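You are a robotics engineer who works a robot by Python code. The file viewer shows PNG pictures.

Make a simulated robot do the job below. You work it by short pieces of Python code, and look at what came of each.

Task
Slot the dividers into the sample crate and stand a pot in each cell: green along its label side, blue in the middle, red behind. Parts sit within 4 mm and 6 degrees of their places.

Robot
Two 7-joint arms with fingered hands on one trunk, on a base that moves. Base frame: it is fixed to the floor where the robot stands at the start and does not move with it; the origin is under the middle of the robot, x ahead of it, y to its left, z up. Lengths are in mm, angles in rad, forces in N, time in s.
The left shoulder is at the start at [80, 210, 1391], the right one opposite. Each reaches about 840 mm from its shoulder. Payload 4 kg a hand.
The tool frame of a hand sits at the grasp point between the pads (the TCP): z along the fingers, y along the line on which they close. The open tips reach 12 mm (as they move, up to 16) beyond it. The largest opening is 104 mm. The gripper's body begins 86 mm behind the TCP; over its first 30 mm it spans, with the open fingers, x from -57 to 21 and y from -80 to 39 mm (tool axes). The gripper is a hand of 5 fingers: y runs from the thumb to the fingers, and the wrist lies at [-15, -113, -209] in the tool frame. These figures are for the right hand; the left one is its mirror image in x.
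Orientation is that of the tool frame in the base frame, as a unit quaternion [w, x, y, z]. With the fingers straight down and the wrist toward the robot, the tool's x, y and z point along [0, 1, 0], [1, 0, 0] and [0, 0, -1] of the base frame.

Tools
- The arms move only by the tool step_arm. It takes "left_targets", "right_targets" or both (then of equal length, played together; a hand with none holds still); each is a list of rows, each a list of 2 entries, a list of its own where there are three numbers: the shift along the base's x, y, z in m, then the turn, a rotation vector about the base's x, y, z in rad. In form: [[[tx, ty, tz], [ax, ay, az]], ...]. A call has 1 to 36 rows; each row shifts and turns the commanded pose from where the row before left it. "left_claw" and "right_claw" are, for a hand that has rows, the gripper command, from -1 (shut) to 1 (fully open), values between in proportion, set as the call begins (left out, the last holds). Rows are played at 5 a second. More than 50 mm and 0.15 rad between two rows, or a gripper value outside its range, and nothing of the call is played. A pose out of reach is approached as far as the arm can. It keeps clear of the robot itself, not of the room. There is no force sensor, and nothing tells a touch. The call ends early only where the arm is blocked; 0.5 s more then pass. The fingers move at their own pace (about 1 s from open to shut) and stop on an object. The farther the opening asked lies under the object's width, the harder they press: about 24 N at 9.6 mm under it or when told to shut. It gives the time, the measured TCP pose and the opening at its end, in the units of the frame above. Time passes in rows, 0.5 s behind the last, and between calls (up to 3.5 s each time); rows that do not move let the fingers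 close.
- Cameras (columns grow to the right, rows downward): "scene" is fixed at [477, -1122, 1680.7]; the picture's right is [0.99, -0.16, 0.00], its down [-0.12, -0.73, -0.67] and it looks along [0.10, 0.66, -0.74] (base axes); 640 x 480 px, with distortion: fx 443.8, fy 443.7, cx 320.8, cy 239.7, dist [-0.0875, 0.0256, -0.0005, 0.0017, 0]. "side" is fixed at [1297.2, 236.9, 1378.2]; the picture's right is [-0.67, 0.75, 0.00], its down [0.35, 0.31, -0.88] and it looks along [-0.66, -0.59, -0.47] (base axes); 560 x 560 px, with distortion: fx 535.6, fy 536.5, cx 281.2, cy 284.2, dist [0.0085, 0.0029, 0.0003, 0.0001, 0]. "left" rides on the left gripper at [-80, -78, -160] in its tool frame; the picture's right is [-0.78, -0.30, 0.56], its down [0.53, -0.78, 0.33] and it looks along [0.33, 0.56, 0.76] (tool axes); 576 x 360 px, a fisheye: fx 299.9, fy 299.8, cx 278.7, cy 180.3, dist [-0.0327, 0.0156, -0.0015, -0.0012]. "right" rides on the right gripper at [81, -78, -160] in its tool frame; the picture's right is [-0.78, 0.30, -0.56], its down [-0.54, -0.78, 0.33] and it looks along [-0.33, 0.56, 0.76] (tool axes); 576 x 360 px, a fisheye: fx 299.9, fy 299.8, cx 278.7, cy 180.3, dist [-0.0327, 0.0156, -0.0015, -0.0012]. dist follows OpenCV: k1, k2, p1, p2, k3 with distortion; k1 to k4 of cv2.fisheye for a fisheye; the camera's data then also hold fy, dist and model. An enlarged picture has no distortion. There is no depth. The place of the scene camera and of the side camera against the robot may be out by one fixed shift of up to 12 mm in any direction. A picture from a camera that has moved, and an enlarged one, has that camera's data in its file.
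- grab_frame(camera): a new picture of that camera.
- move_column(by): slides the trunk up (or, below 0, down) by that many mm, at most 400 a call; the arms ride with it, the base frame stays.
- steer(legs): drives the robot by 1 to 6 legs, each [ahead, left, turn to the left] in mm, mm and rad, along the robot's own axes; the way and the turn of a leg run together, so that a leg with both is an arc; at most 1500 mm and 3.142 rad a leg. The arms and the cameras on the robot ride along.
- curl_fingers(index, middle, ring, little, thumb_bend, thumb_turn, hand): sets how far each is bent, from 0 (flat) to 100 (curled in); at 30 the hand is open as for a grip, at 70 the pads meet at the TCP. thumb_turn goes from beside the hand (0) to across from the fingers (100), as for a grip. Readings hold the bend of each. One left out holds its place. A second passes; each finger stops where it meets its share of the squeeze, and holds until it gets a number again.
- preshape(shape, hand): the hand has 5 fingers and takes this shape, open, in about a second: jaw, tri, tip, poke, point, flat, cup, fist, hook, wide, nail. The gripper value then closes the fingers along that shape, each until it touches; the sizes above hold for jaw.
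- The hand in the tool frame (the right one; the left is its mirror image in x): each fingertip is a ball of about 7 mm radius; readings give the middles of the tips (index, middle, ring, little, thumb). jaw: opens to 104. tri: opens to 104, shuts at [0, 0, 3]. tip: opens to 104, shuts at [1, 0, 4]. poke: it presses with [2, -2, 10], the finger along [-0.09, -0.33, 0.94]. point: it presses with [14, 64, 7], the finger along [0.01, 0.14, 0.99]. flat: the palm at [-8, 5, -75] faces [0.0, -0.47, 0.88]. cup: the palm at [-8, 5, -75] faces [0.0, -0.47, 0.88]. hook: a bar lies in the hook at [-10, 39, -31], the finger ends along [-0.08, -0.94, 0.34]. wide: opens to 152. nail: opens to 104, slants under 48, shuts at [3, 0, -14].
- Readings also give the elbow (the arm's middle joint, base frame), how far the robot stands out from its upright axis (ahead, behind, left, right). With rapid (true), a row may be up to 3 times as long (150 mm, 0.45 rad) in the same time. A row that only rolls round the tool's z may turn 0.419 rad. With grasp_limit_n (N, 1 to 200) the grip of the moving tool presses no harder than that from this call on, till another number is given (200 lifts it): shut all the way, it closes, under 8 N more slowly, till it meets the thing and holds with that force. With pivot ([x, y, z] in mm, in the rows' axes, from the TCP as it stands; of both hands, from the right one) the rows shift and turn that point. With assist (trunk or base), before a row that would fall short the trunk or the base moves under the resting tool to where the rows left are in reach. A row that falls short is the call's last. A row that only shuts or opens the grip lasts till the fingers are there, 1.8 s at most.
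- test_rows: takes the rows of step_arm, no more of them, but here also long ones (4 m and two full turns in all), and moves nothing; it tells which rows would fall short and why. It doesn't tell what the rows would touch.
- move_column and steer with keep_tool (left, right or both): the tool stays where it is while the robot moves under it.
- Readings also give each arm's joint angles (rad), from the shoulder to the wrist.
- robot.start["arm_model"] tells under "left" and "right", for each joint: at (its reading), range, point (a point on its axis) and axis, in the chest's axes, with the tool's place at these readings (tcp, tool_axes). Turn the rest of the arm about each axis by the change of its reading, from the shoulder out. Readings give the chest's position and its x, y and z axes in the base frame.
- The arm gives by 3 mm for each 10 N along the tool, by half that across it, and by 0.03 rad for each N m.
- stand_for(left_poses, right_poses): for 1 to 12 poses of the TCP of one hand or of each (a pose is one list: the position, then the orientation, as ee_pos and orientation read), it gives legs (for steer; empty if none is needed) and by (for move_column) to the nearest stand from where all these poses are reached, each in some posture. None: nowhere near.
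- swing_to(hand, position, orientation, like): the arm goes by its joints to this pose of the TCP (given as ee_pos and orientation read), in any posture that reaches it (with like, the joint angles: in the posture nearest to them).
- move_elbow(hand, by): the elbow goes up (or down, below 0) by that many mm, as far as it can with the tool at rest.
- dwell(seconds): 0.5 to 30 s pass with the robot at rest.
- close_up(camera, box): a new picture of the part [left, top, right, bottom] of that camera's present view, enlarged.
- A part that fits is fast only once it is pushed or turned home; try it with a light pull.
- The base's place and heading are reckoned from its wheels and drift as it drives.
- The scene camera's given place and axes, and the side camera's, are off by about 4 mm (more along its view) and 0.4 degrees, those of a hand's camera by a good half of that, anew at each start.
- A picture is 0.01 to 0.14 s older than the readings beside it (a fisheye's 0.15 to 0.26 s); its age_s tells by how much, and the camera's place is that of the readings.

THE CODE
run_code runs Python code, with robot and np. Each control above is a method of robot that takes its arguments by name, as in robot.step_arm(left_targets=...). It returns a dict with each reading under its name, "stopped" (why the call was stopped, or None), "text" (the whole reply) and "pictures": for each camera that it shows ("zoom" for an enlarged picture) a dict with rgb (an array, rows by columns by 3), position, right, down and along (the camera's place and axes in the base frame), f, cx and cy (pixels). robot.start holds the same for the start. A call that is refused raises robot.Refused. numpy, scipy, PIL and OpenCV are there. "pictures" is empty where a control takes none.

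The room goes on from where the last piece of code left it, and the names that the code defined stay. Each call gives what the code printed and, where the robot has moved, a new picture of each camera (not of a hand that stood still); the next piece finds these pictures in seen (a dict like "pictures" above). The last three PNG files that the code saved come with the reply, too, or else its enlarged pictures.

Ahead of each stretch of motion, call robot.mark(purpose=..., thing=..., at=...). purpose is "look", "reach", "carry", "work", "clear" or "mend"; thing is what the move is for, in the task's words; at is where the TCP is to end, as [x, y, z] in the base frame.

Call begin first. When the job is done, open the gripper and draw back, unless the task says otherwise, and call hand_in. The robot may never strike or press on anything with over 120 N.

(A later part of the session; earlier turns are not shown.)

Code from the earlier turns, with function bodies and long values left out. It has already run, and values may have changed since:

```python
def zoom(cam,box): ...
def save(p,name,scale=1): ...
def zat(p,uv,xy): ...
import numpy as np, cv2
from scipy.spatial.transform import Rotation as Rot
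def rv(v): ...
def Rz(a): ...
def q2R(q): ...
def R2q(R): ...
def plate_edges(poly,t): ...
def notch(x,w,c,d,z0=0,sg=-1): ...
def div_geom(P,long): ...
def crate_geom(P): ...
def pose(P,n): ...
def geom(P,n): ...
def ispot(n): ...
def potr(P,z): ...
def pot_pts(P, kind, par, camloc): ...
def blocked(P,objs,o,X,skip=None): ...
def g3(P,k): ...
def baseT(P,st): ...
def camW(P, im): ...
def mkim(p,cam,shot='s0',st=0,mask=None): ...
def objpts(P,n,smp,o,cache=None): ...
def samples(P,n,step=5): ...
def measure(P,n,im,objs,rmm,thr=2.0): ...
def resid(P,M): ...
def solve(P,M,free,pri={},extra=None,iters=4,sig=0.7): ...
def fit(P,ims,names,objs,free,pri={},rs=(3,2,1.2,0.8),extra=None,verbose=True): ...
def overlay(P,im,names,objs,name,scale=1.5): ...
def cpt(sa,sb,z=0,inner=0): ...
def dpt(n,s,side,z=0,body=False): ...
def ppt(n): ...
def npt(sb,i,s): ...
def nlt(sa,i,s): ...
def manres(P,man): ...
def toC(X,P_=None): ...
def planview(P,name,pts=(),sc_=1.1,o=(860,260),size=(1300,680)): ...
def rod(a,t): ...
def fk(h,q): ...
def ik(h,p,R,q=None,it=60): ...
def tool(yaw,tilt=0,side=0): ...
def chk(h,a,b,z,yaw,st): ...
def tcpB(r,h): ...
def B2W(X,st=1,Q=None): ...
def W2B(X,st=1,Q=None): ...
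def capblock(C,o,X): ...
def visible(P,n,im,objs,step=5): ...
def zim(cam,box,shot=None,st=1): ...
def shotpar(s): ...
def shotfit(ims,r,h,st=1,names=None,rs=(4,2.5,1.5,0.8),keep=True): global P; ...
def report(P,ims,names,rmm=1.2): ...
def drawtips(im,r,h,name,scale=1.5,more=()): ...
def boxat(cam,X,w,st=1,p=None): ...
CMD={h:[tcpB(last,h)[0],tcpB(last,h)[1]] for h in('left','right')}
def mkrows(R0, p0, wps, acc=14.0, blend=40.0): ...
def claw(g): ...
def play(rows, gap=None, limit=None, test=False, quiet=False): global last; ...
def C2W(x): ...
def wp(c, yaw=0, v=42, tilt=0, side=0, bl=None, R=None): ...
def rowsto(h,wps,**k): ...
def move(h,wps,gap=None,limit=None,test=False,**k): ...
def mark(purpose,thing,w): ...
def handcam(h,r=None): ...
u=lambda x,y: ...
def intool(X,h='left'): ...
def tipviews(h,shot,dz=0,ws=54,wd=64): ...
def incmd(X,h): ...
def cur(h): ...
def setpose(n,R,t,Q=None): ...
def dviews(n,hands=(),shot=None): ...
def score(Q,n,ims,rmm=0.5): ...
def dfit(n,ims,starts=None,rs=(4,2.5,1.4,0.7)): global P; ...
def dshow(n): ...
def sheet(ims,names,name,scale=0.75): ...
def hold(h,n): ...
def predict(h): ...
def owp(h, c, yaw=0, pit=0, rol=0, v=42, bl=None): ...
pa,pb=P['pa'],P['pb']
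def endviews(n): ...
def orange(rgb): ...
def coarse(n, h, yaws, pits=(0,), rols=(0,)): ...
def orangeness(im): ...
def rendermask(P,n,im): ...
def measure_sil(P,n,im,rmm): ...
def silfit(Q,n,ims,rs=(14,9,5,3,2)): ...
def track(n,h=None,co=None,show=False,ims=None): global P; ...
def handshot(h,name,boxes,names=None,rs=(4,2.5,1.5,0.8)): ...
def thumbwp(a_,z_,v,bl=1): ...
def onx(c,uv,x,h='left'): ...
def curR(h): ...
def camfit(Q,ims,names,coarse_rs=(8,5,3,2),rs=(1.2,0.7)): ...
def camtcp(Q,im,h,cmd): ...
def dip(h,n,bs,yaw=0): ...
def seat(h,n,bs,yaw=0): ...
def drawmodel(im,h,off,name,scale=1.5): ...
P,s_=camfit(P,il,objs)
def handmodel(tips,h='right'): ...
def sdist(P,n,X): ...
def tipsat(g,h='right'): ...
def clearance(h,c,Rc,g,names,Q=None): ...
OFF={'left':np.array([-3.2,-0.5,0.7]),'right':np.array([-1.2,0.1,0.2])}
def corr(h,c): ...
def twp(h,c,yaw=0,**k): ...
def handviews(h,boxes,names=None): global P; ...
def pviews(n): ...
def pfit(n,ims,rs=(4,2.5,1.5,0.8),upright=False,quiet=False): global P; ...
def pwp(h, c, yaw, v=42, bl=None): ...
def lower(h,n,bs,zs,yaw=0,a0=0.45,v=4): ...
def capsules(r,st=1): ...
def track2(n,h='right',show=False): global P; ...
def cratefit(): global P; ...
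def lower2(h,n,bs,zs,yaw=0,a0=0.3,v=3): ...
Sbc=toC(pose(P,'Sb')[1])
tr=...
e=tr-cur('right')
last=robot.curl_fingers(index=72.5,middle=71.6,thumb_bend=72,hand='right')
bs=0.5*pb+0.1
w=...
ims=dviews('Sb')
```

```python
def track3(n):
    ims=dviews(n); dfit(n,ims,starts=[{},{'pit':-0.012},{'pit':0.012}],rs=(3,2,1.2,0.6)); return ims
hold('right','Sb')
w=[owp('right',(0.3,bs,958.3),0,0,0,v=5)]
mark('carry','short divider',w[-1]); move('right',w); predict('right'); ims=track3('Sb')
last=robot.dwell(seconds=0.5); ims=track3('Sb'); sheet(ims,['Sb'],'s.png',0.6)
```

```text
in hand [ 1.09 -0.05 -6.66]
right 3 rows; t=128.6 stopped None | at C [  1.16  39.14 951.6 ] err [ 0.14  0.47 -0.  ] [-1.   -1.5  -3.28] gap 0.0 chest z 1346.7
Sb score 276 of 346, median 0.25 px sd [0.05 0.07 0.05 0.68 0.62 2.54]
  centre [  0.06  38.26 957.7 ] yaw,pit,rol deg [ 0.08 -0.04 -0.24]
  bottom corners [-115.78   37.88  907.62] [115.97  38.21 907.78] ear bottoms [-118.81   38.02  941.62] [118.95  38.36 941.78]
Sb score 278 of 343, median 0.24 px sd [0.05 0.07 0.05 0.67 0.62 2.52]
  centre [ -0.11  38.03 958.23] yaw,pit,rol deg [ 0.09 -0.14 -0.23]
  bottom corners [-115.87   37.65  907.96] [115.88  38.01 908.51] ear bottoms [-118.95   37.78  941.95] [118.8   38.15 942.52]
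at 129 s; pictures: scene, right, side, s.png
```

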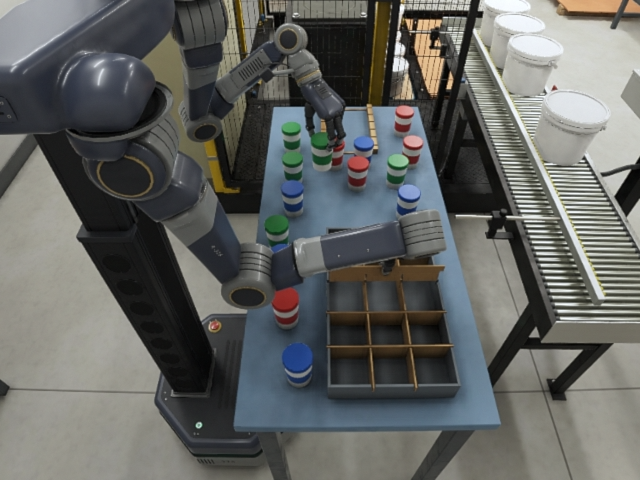

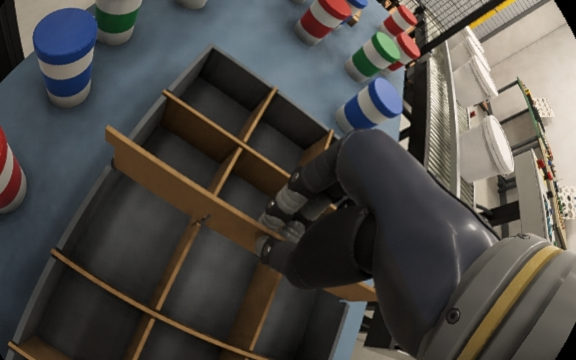

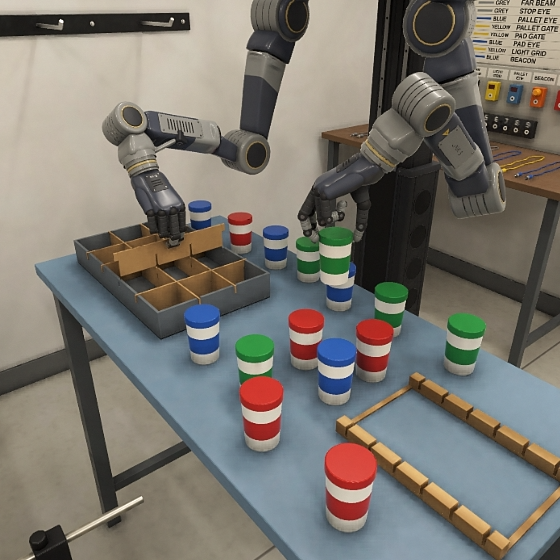

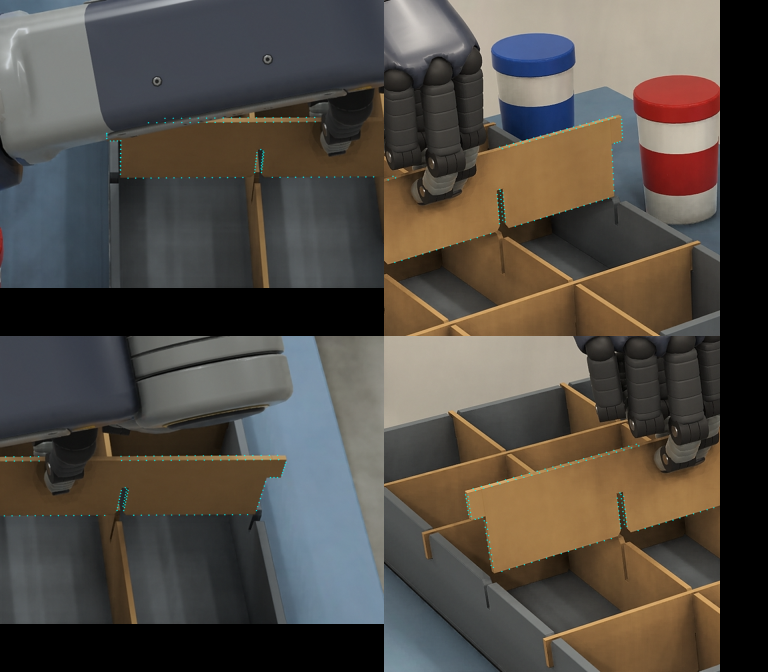

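```python
def lower3(h,n,bs,zs,yaw=0,a0=0.3,v=3.2):
    for z in zs:
        hold(h,n); z0=pose(P,n)[1][2]
        w=([owp(h,(a0,bs,956.5),yaw,0,0,v=3,bl=.5)] if z0>957.5 else [])+[owp(h,(a0,bs,z),yaw,0,0,v=v if z>915 else 5)]
        mark('work','short divider',w[-1]); move(h,w); predict(h); ims=track3(n)
        if abs(np.degrees(P[n+'.pit']))>0.7 or abs(pose(P,n)[1][2]-z)>1.5: print('NOT FREE'); return False,ims
    return True,ims
ok,ims=lower3('right','Sb',bs,[946,935,922,904.8])
sheet(ims,['Sb'],'s.png',0.7)
```

```text
in hand [ 1.52 -0.98 -6.52]
right 4 rows; t=130.1 stopped None | at C [  2.1  40.9 939.6] err [0.8  1.17 0.23] [-1.58 -3.68 -7.8 ] gap 0.0 chest z 1346.7
Sb score 269 of 329, median 0.20 px sd [0.05 0.07 0.05 0.7  0.63 2.69]
  centre [  0.7   39.84 946.03] yaw,pit,rol deg [-0.38 -0.11 -0.06]
  bottom corners [-115.07   40.56  895.81] [116.67  39.02 896.26] ear bottoms [-118.14   40.61  929.8 ] [119.61  39.04 930.27]
in hand [ 1.1  -0.13 -6.62]
right 4 rows; t=132.1 stopped None | at C [  0.82  40.   928.1 ] err [-0.06  1.24 -0.23] [-0.54 -3.35 -4.54] gap 0.0 chest z 1346.7
Sb score 207 of 269, median 0.24 px sd [0.06 0.07 0.05 0.7  0.65 2.61]
  centre [  1.4   37.34 934.87] yaw,pit,rol deg [0.68 2.75 1.4 ]
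  bottom corners [-116.75   37.16  890.5 ] [114.72  39.89 879.37] ear bottoms [-118.1    36.32  924.6 ] [119.36  39.12 913.18]
NOT FREE
at 132 s; pictures: scene, right, side, s.png
```

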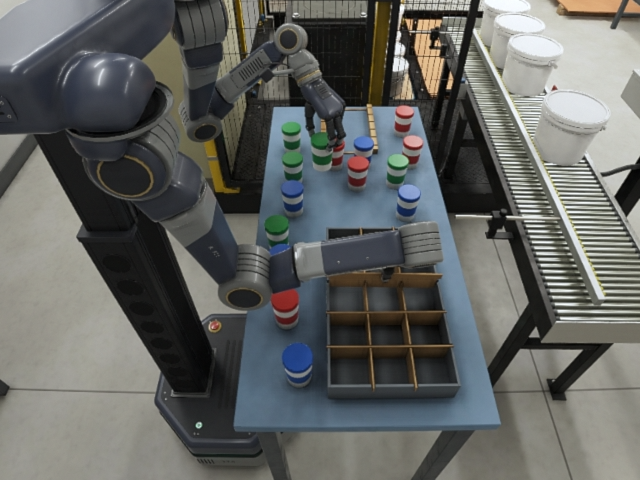

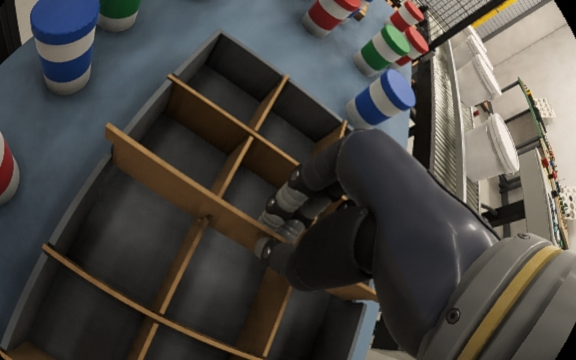

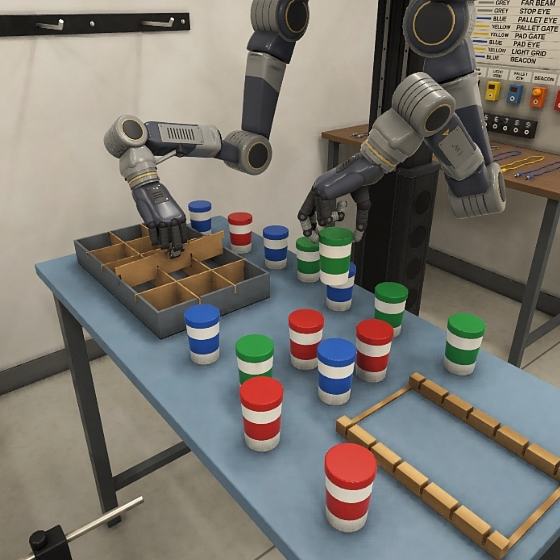

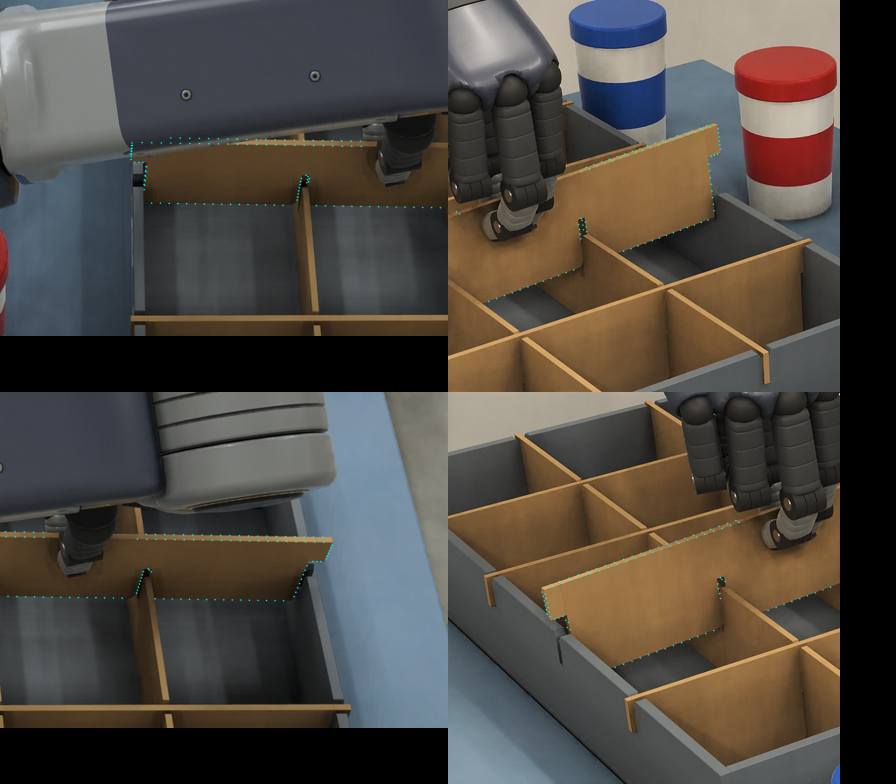

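```python
c0=cur('right')
w=[wp(c0+[0.4,0.5,7],R=curR('right'),v=4)]
mark('mend','short divider',w[-1]); move('right',w); predict('right'); ims=dviews('Sb'); dfit('Sb',ims,starts=[{},{'pit':0.02},{'pit':0.04}],rs=(4,2.5,1.4,0.7))
last=robot.dwell(seconds=0.5); ims=track3('Sb')
for n in ('L1','L2'): dfit(n,dviews(n),rs=(1.5,0.7))
print(last['right_fingertips'])
```

```text
right 2 rows; t=133.2 stopped None | at C [  1.28  40.98 936.4 ] err [0.07 1.71 1.07] [-0.54 -3.35 -4.54] gap 0.0 chest z 1346.7
Sb score 237 of 309, median 0.24 px sd [0.06 0.07 0.05 0.69 0.65 2.69]
  centre [ -0.21  37.9  943.49] yaw,pit,rol deg [0.65 0.72 0.2 ]
  bottom corners [-116.7    36.75  894.94] [115.02  39.38 892.04] ear bottoms [-119.27   36.61  928.97] [118.45  39.3  926.  ]
Sb score 238 of 298, median 0.21 px sd [0.06 0.07 0.05 0.68 0.64 2.69]
  centre [  0.22  38.08 942.5 ] yaw,pit,rol deg [ 0.44  1.25 -0.29]
  bottom corners [-116.71   36.93  895.03] [114.98  38.7  890.  ] ear bottoms [-118.97   37.09  929.09] [118.72  38.91 923.92]
L1 score 213 of 230, median 0.07 px sd [0.08 0.24 0.12 0.38 0.97 7.11]
  centre [-38.59  -0.85 904.67] yaw,pit,rol deg [90.01  0.02  0.14]
  bottom corners [ -38.66 -194.48  854.74] [-38.75 192.73 854.6 ] ear bottoms [ -38.58 -197.46  888.74] [-38.67 195.75 888.6 ]
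L2 score 277 of 301, median 0.08 px sd [0.07 0.22 0.07 0.35 0.58 6.02]
  centre [ 39.22  -0.31 904.69] yaw,pit,rol deg [90.01  0.02  0.16]
  bottom corners [  39.12 -193.93  854.77] [ 39.04 193.28 854.61] ear bottoms [  39.22 -196.92  888.77] [ 39.13 196.29 888.61]
[[6.0, 4.8, 2.4], [-11.2, 4.9, 1.8], [-25.4, -6.5, -55.1], [-37.3, -8.1, -63.0], [-0.6, -8.5, 2.1]]
at 134 s; pictures: scene, right, side, 848_zoom.png, 849_zoom.png, 850_zoom.png
```

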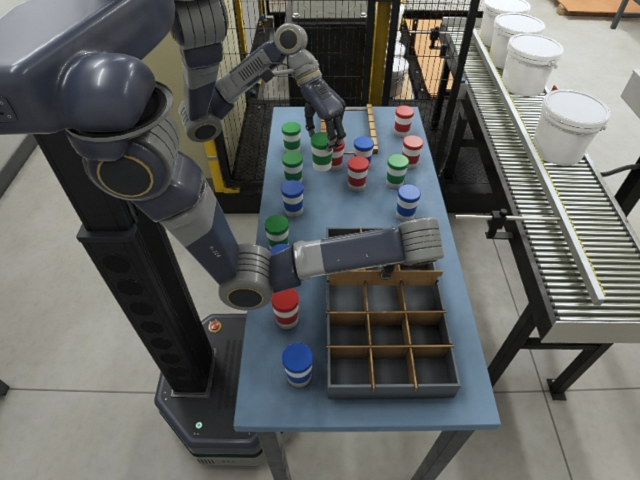

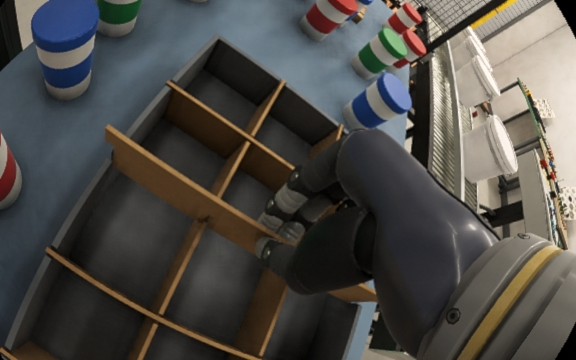

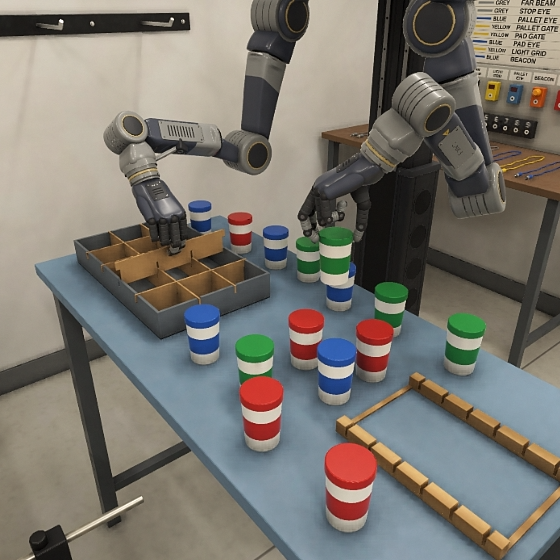

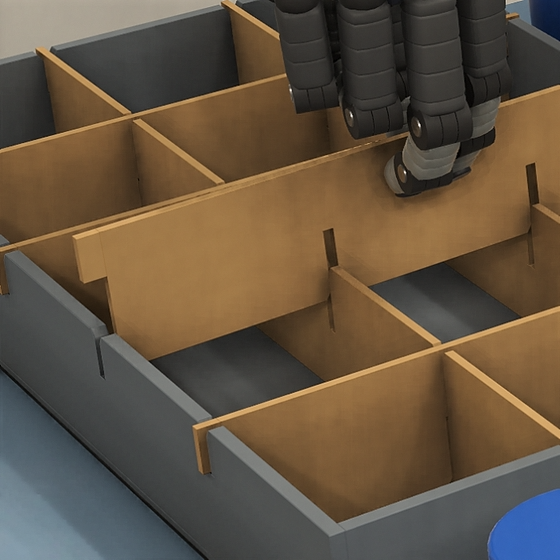

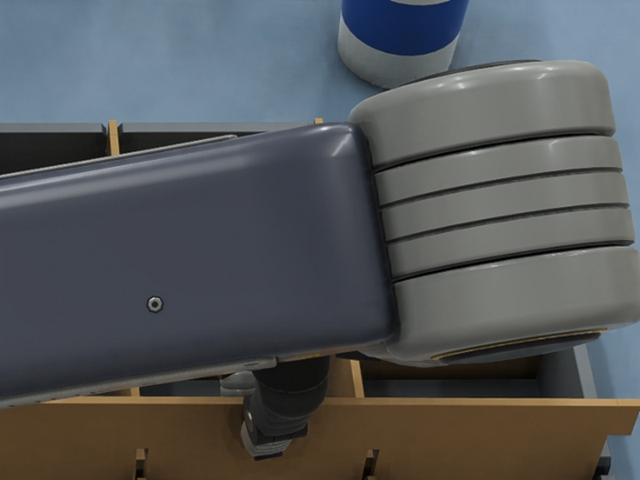

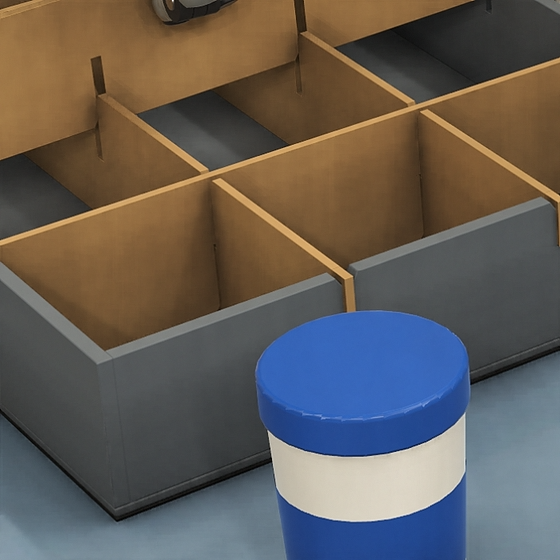

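```python
import inspect
ims=track3('Sb')
sheet(ims,['Sb','crate','L1','L2','Sa','Sd'],'s.png',0.8)
from PIL import Image
for cam in ['scene','side']:
    r=robot.grab_frame(camera=cam)
    Image.fromarray(r['pictures'][cam]['rgb']).save(cam+'.png')
```

```text
Sb score 237 of 300, median 0.22 px sd [0.06 0.07 0.05 0.68 0.64 2.7 ]
  centre [  0.22  38.08 942.51] yaw,pit,rol deg [ 0.44  1.25 -0.3 ]
  bottom corners [-116.72   36.92  895.05] [114.98  38.71 889.99] ear bottoms [-118.97   37.08  929.1 ] [118.72  38.91 923.92]
at 134 s; pictures: s.png, scene.png, side.png
```

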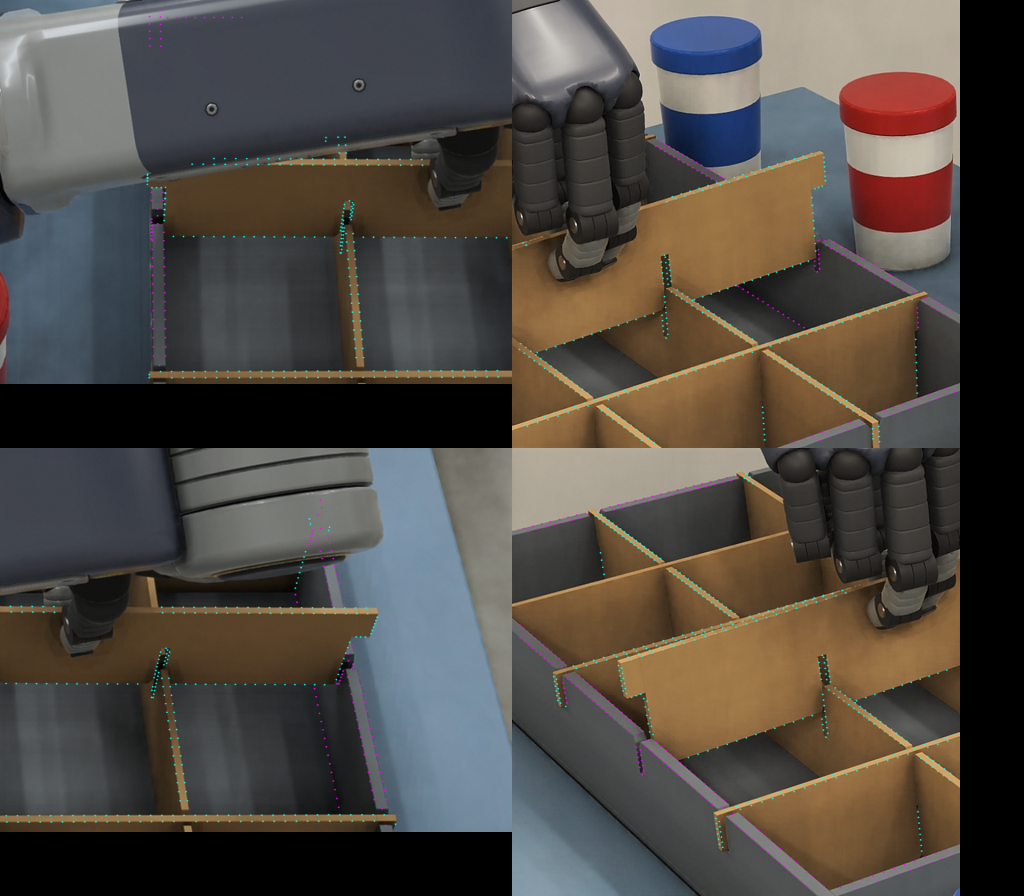

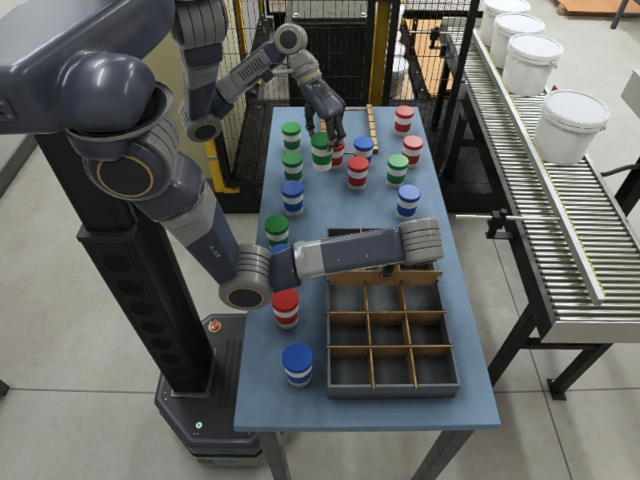

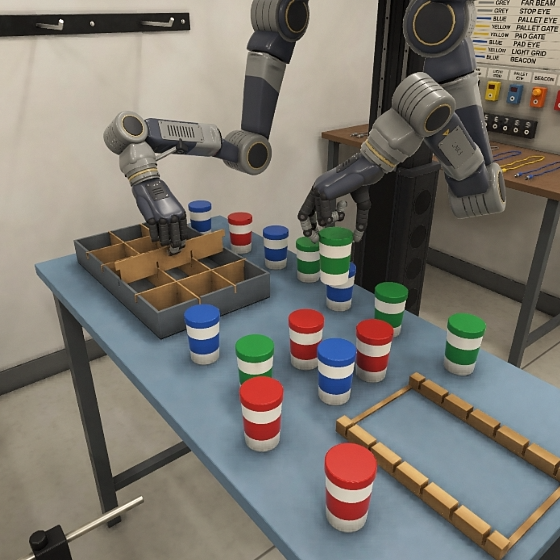

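```python
Pm=dict(P)
predict('right'); dshow('Sb')
P=Pm; dshow('Sb')
print(cur('right'), CMD['right'])
R,t=tcpB(last,'right'); print(t-CMD['right'][1],Rot.from_matrix(R@CMD['right'][0].T).as_rotvec()*1000)
```

```text
centre [  0.7   39.48 942.  ] yaw,pit,rol deg [0. 0. 0.]
  bottom corners [-115.18   39.48  892.  ] [116.58  39.48 892.  ] ear bottoms [-118.18   39.48  926.  ] [119.58  39.48 926.  ]
  centre [  0.22  38.08 942.51] yaw,pit,rol deg [ 0.44  1.25 -0.3 ]
  bottom corners [-116.72   36.92  895.05] [114.98  38.71 889.99] ear bottoms [-118.97   37.08  929.1 ] [118.72  38.91 923.92]
[  1.48  39.28 935.33] [array([[-0.99,  0.13, -0.06],
       [ 0.13,  0.99, -0.05],
       [ 0.05, -0.05, -1.  ]]), array([ 702.23, -587.11,  935.33])]
[0.07 1.51 1.27] [-0.54 -3.35 -4.54]
at 134 s; pictures: none, as the robot has not moved
```

```python
hold('right','Sb')
w=[owp('right',(1.05,38.6,945.5),0.15,1.25,-0.3,v=2.0)]
mark('mend','short divider',w[-1]); move('right',w); predict('right'); ims=track3('Sb')
```

```text
in hand [ 1.64 -1.55 -7.03]
right 2 rows; t=134.5 stopped None | at C [  2.15  40.6  938.3 ] err [-0.04  0.83 -0.03] [-4.75 -3.33 -9.29] gap 0.0 chest z 1346.7
Sb score 254 of 314, median 0.19 px sd [0.06 0.07 0.05 0.7  0.64 2.6 ]
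  centre [  1.42  39.4  944.68] yaw,pit,rol deg [ 0.38  2.76 -1.86]
  bottom corners [-116.71   37.    900.34] [114.77  38.53 889.19] ear bottoms [-118.08   38.1   934.43] [119.39  39.66 922.99]
at 134 s; pictures: scene, side, 860_zoom.png, 861_zoom.png, 862_zoom.png
```

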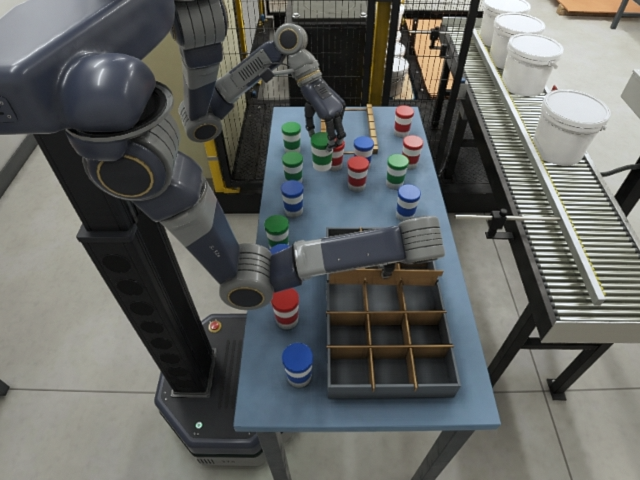

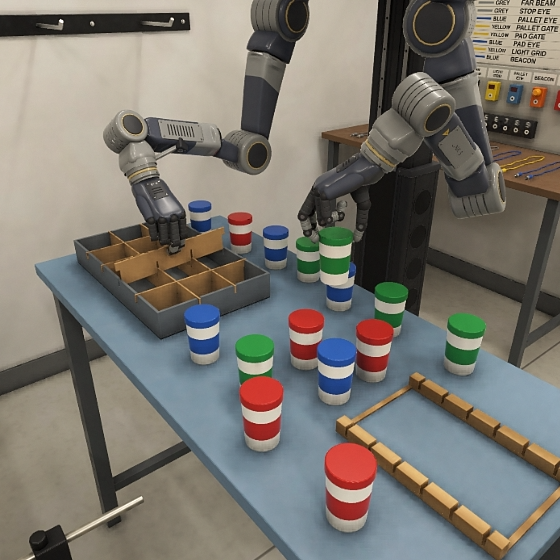

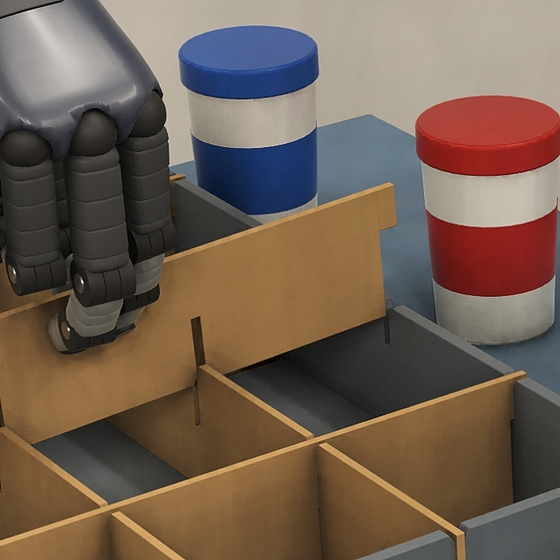

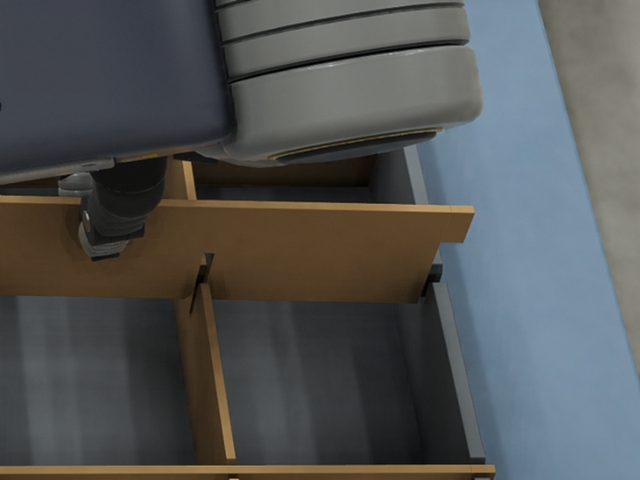

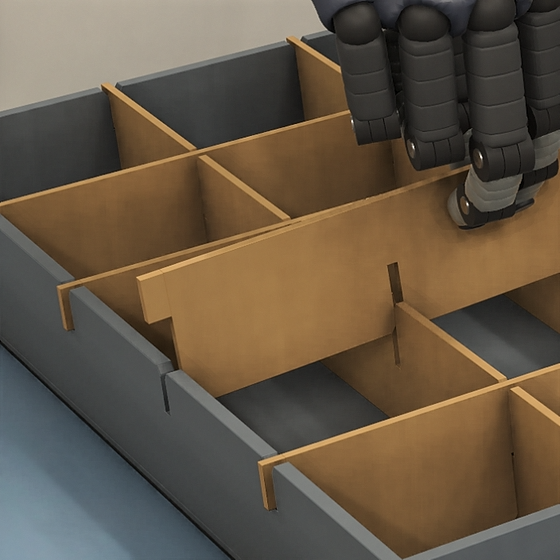

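```python
hold('right','Sb')
w=[owp('right',(1.2,38.9,959.5),0.1,0,0,v=4.0)]
mark('mend','short divider',w[-1]); move('right',w); predict('right')
ims=dviews('Sb')
dfit('Sb',ims,starts=[{'pit':p,'rol':r,'z':0} for p in (-0.03,0,0.03,0.06) for r in (0,-0.04)],rs=(4,2.5,1.4,0.7))
ims=track3('Sb')
sheet(ims,['Sb','crate','L1','L2','Sa','Sd'],'s.png',0.8)
```

```text
in hand [ 1.21 -0.71 -6.27]
right 5 rows; t=135.8 stopped None | at C [  1.68  40.33 953.1 ] err [-0.58  0.94 -0.11] [-0.81  1.04 -3.41] gap 0.0 chest z 1346.7
Sb score 263 of 324, median 0.19 px sd [0.06 0.08 0.05 0.77 0.67 2.67]
  centre [  1.49  38.35 959.88] yaw,pit,rol deg [ 0.24  0.42 -1.93]
  bottom corners [-114.74   36.18  910.77] [117.    37.14 909.05] ear bottoms [-117.5    37.32  944.77] [120.25  38.3  943.01]
Sb score 266 of 326, median 0.21 px sd [0.06 0.08 0.05 0.77 0.67 2.69]
  centre [  1.5   38.33 959.89] yaw,pit,rol deg [ 0.25  0.44 -1.94]
  bottom corners [-114.75   36.12  910.81] [116.99  37.15 909.04] ear bottoms [-117.49   37.26  944.81] [120.25  38.32 943.  ]
at 136 s; pictures: scene, right, side, s.png
```

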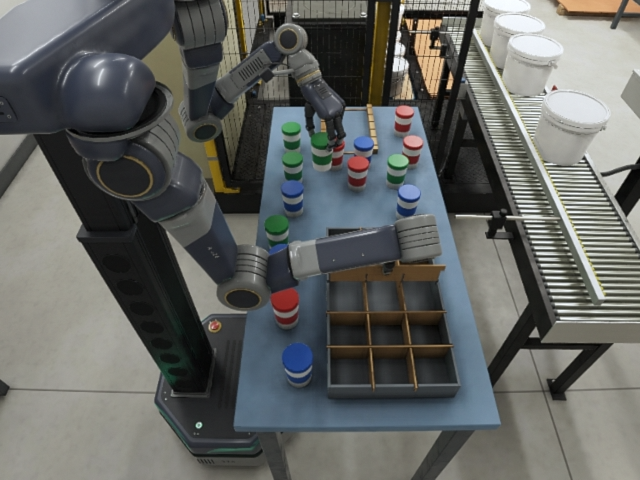

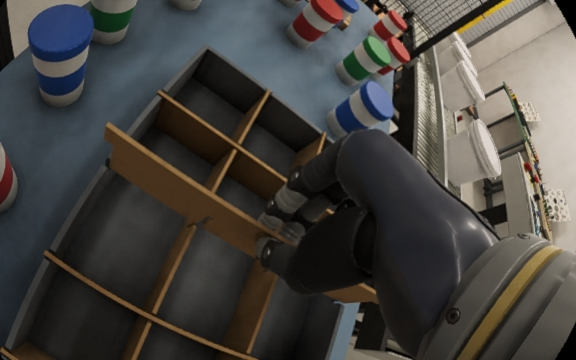

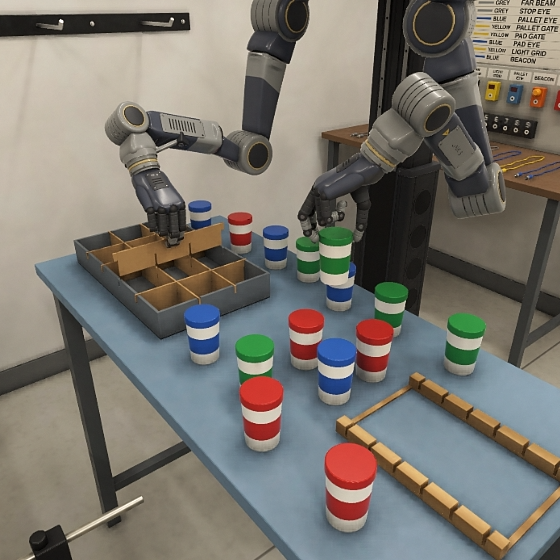

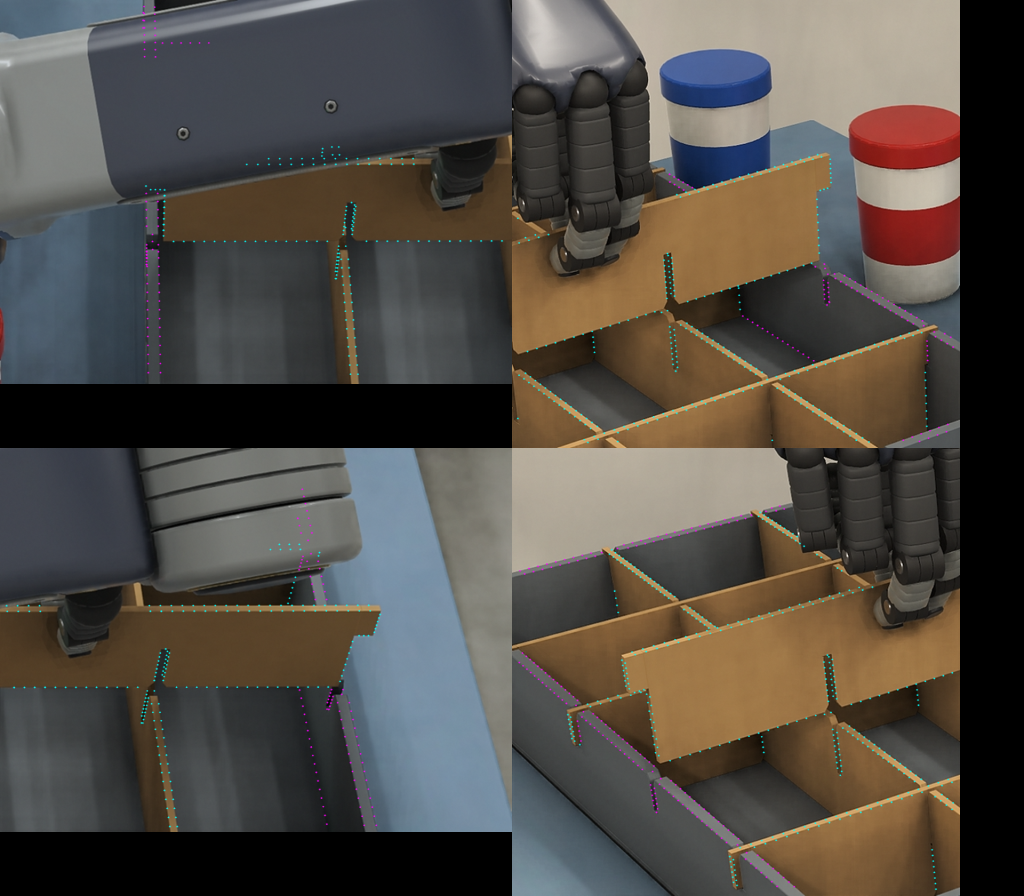

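```python
hold('right','Sb')
w=[owp('right',(0.35,38.5,956.5),0.15,0,0,v=3.0)]
mark('work','short divider',w[-1]); move('right',w); predict('right')
ims=track3('Sb')
```

```text
in hand [ 0.92 -1.29 -6.65]
right 4 rows; t=136.6 stopped None | at C [  1.92  40.77 950.2 ] err [0.74 0.79 0.33] [-1.85  3.39 -1.37] gap 0.0 chest z 1346.7
Sb score 253 of 311, median 0.17 px sd [0.06 0.12 0.06 0.86 0.71 3.18]
  centre [  0.48  39.33 957.47] yaw,pit,rol deg [ 0.25 -0.21 -0.34]
  bottom corners [-115.21   38.53  907.05] [116.54  39.53 907.9 ] ear bottoms [-118.34   38.73  941.03] [119.41  39.75 941.91]
at 137 s; pictures: scene, side, 876_zoom.png, 877_zoom.png, 878_zoom.png
```

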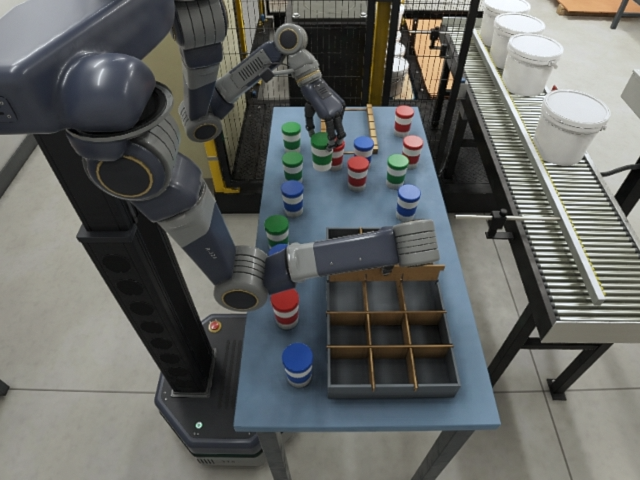

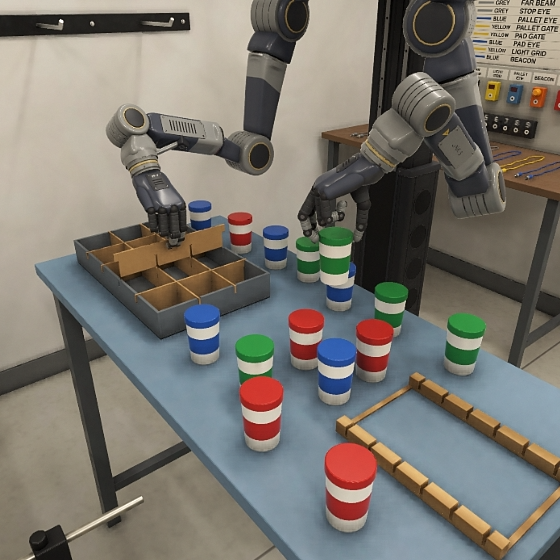

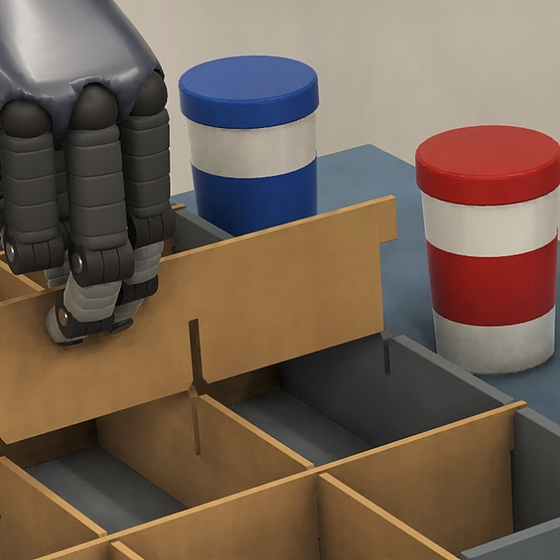

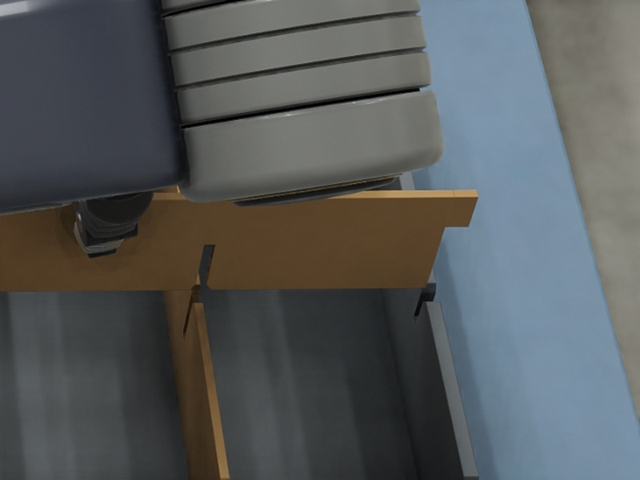

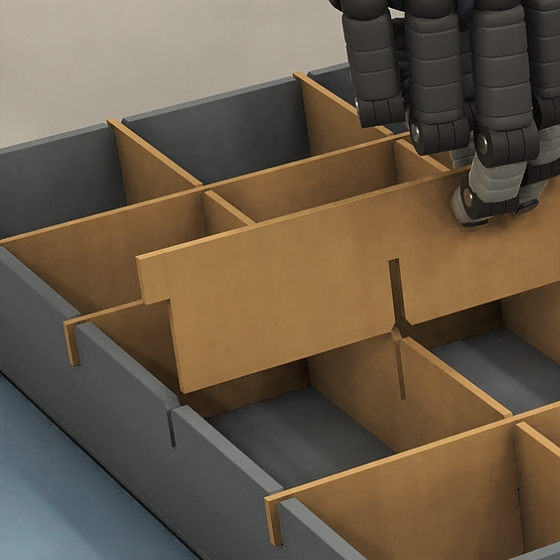

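```python
ok,ims=lower3('right','Sb',38.6,[946],yaw=0.15,a0=0.4)
```

```text
in hand [ 0.78 -0.44 -7.61]
right 4 rows; t=137.9 stopped None | at C [  0.38  40.94 937.1 ] err [-0.55  1.85 -1.3 ] [-0.49 -1.86 -7.65] gap 0.0 chest z 1346.7
Sb score 219 of 278, median 0.20 px sd [0.07 0.14 0.06 0.94 0.74 3.64]
  centre [ -0.21  38.02 945.27] yaw,pit,rol deg [-0.16 -0.03  0.01]
  bottom corners [-116.06   38.35  895.2 ] [115.69  37.71 895.33] ear bottoms [-119.08   38.35  929.2 ] [118.67  37.7  929.33]
at 138 s; pictures: scene, right, side, 882_zoom.png, 883_zoom.png, 884_zoom.png
```

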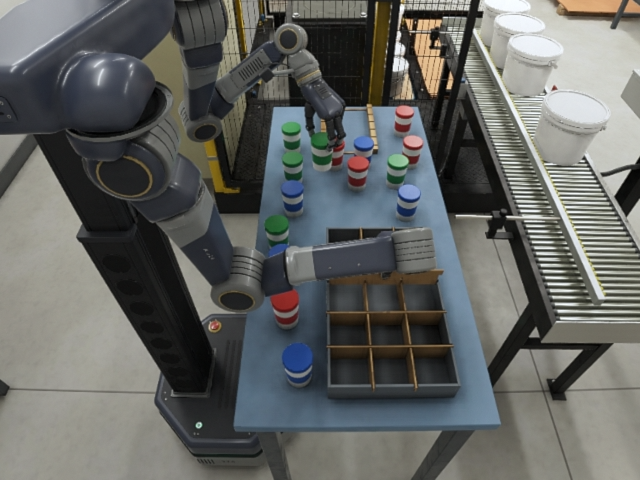

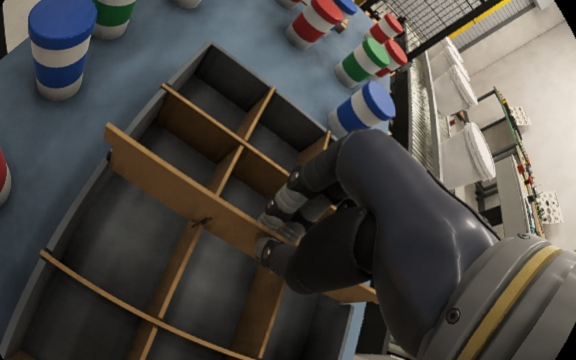

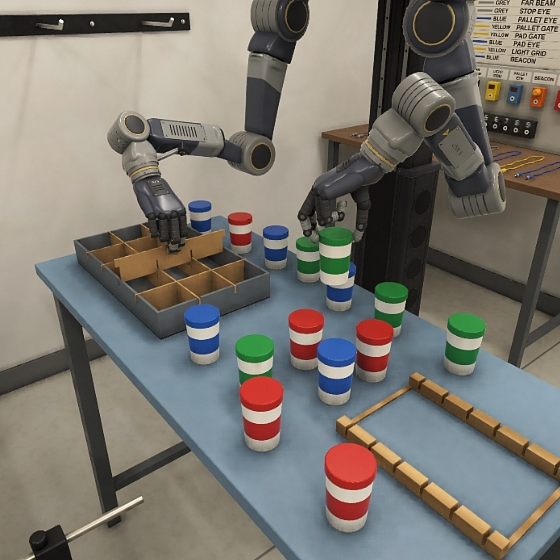

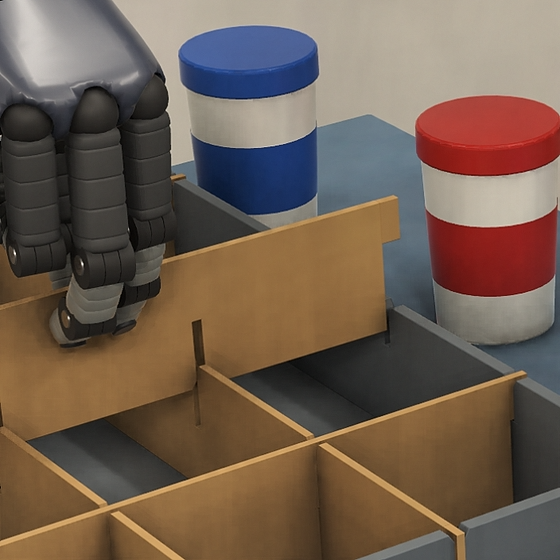

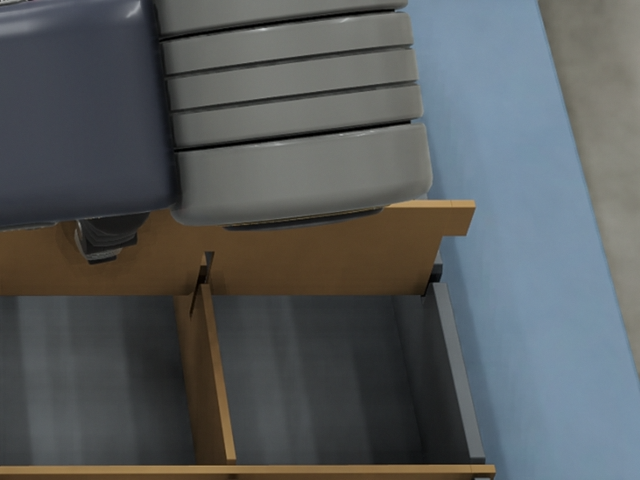

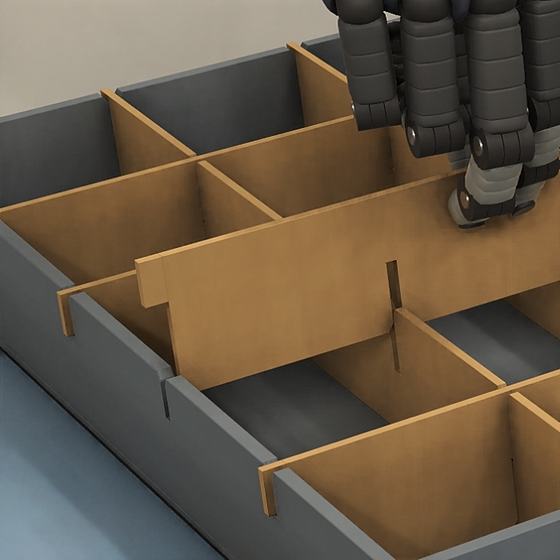

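```python
ok,ims=lower3('right','Sb',38.4,[936],yaw=0.0,a0=0.4)
```

```text
in hand [ 1.4  -1.03 -6.89]
right 3 rows; t=138.9 stopped None | at C [  1.14  39.23 928.2 ] err [-0.7  -0.23 -0.93] [ -0.34  -2.44 -10.39] gap 0.0 chest z 1346.7
Sb score 184 of 233, median 0.24 px sd [0.08 0.15 0.07 0.97 0.76 3.96]
  centre [  0.33  38.31 936.05] yaw,pit,rol deg [-0.19 -0.03 -0.3 ]
  bottom corners [-115.52   38.44  885.99] [116.24  37.66 886.11] ear bottoms [-118.53   38.62  919.99] [119.22  37.82 920.11]
at 139 s; pictures: scene, right, side, 888_zoom.png, 889_zoom.png, 890_zoom.png
```

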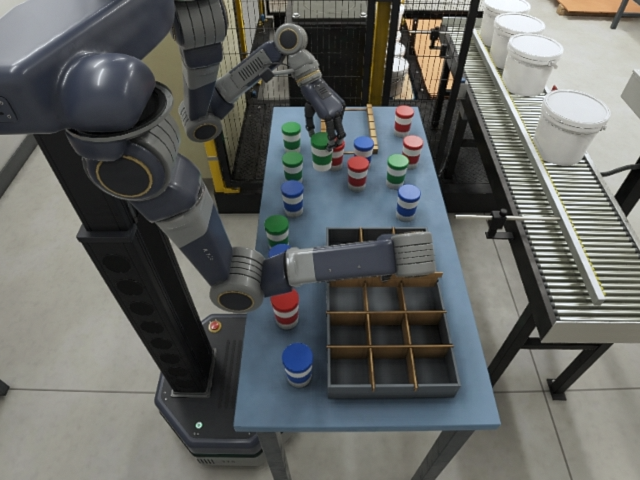

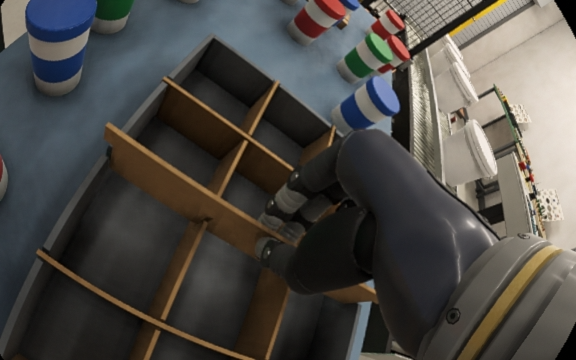

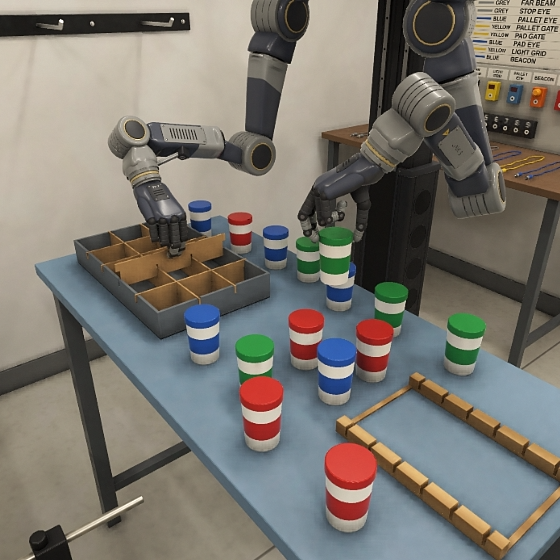

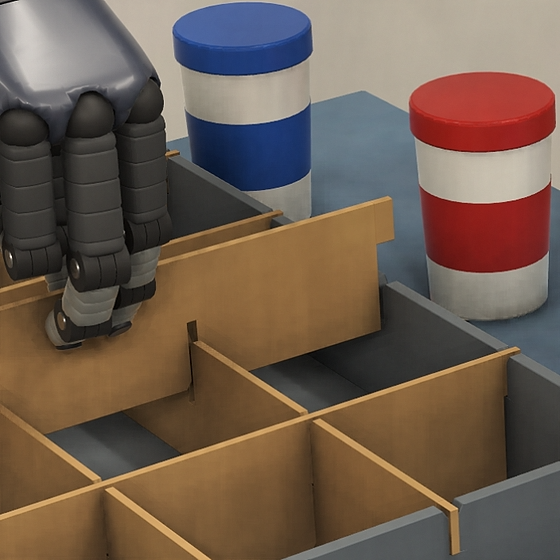

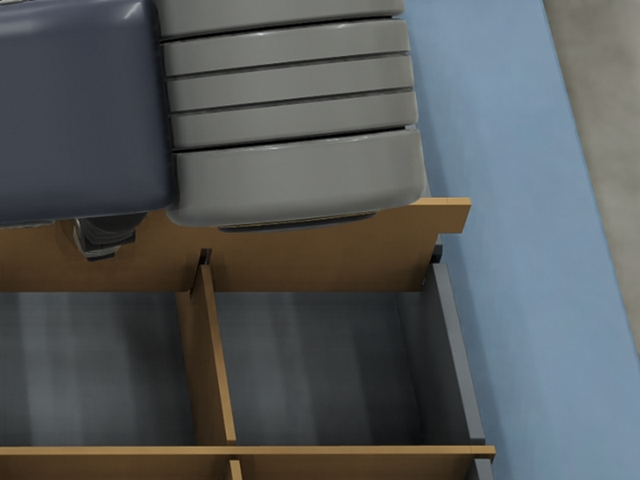

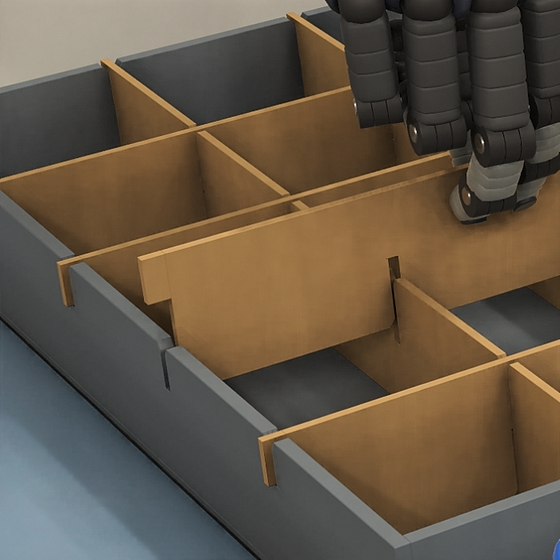

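```python
ok,ims=lower3('right','Sb',38.6,[923.5],yaw=0.0,a0=0.25)
```

```text
in hand [ 1.47 -1.13 -6.95]
right 4 rows; t=140.0 stopped None | at C [  1.22  41.37 915.8 ] err [-0.26  1.52 -0.79] [ 2.42 -2.79 -5.77] gap 0.0 chest z 1346.7
Sb score 150 of 172, median 0.16 px sd [0.1  0.16 0.07 1.   0.78 4.2 ]
  centre [  0.65  39.13 924.26] yaw,pit,rol deg [ 0.15 -0.08 -0.93]
  bottom corners [-115.15   38.02  874.1 ] [116.6   38.63 874.44] ear bottoms [-118.2    38.57  908.09] [119.55  39.19 908.44]
at 140 s; pictures: scene, right, side, 894_zoom.png, 895_zoom.png, 896_zoom.png
```

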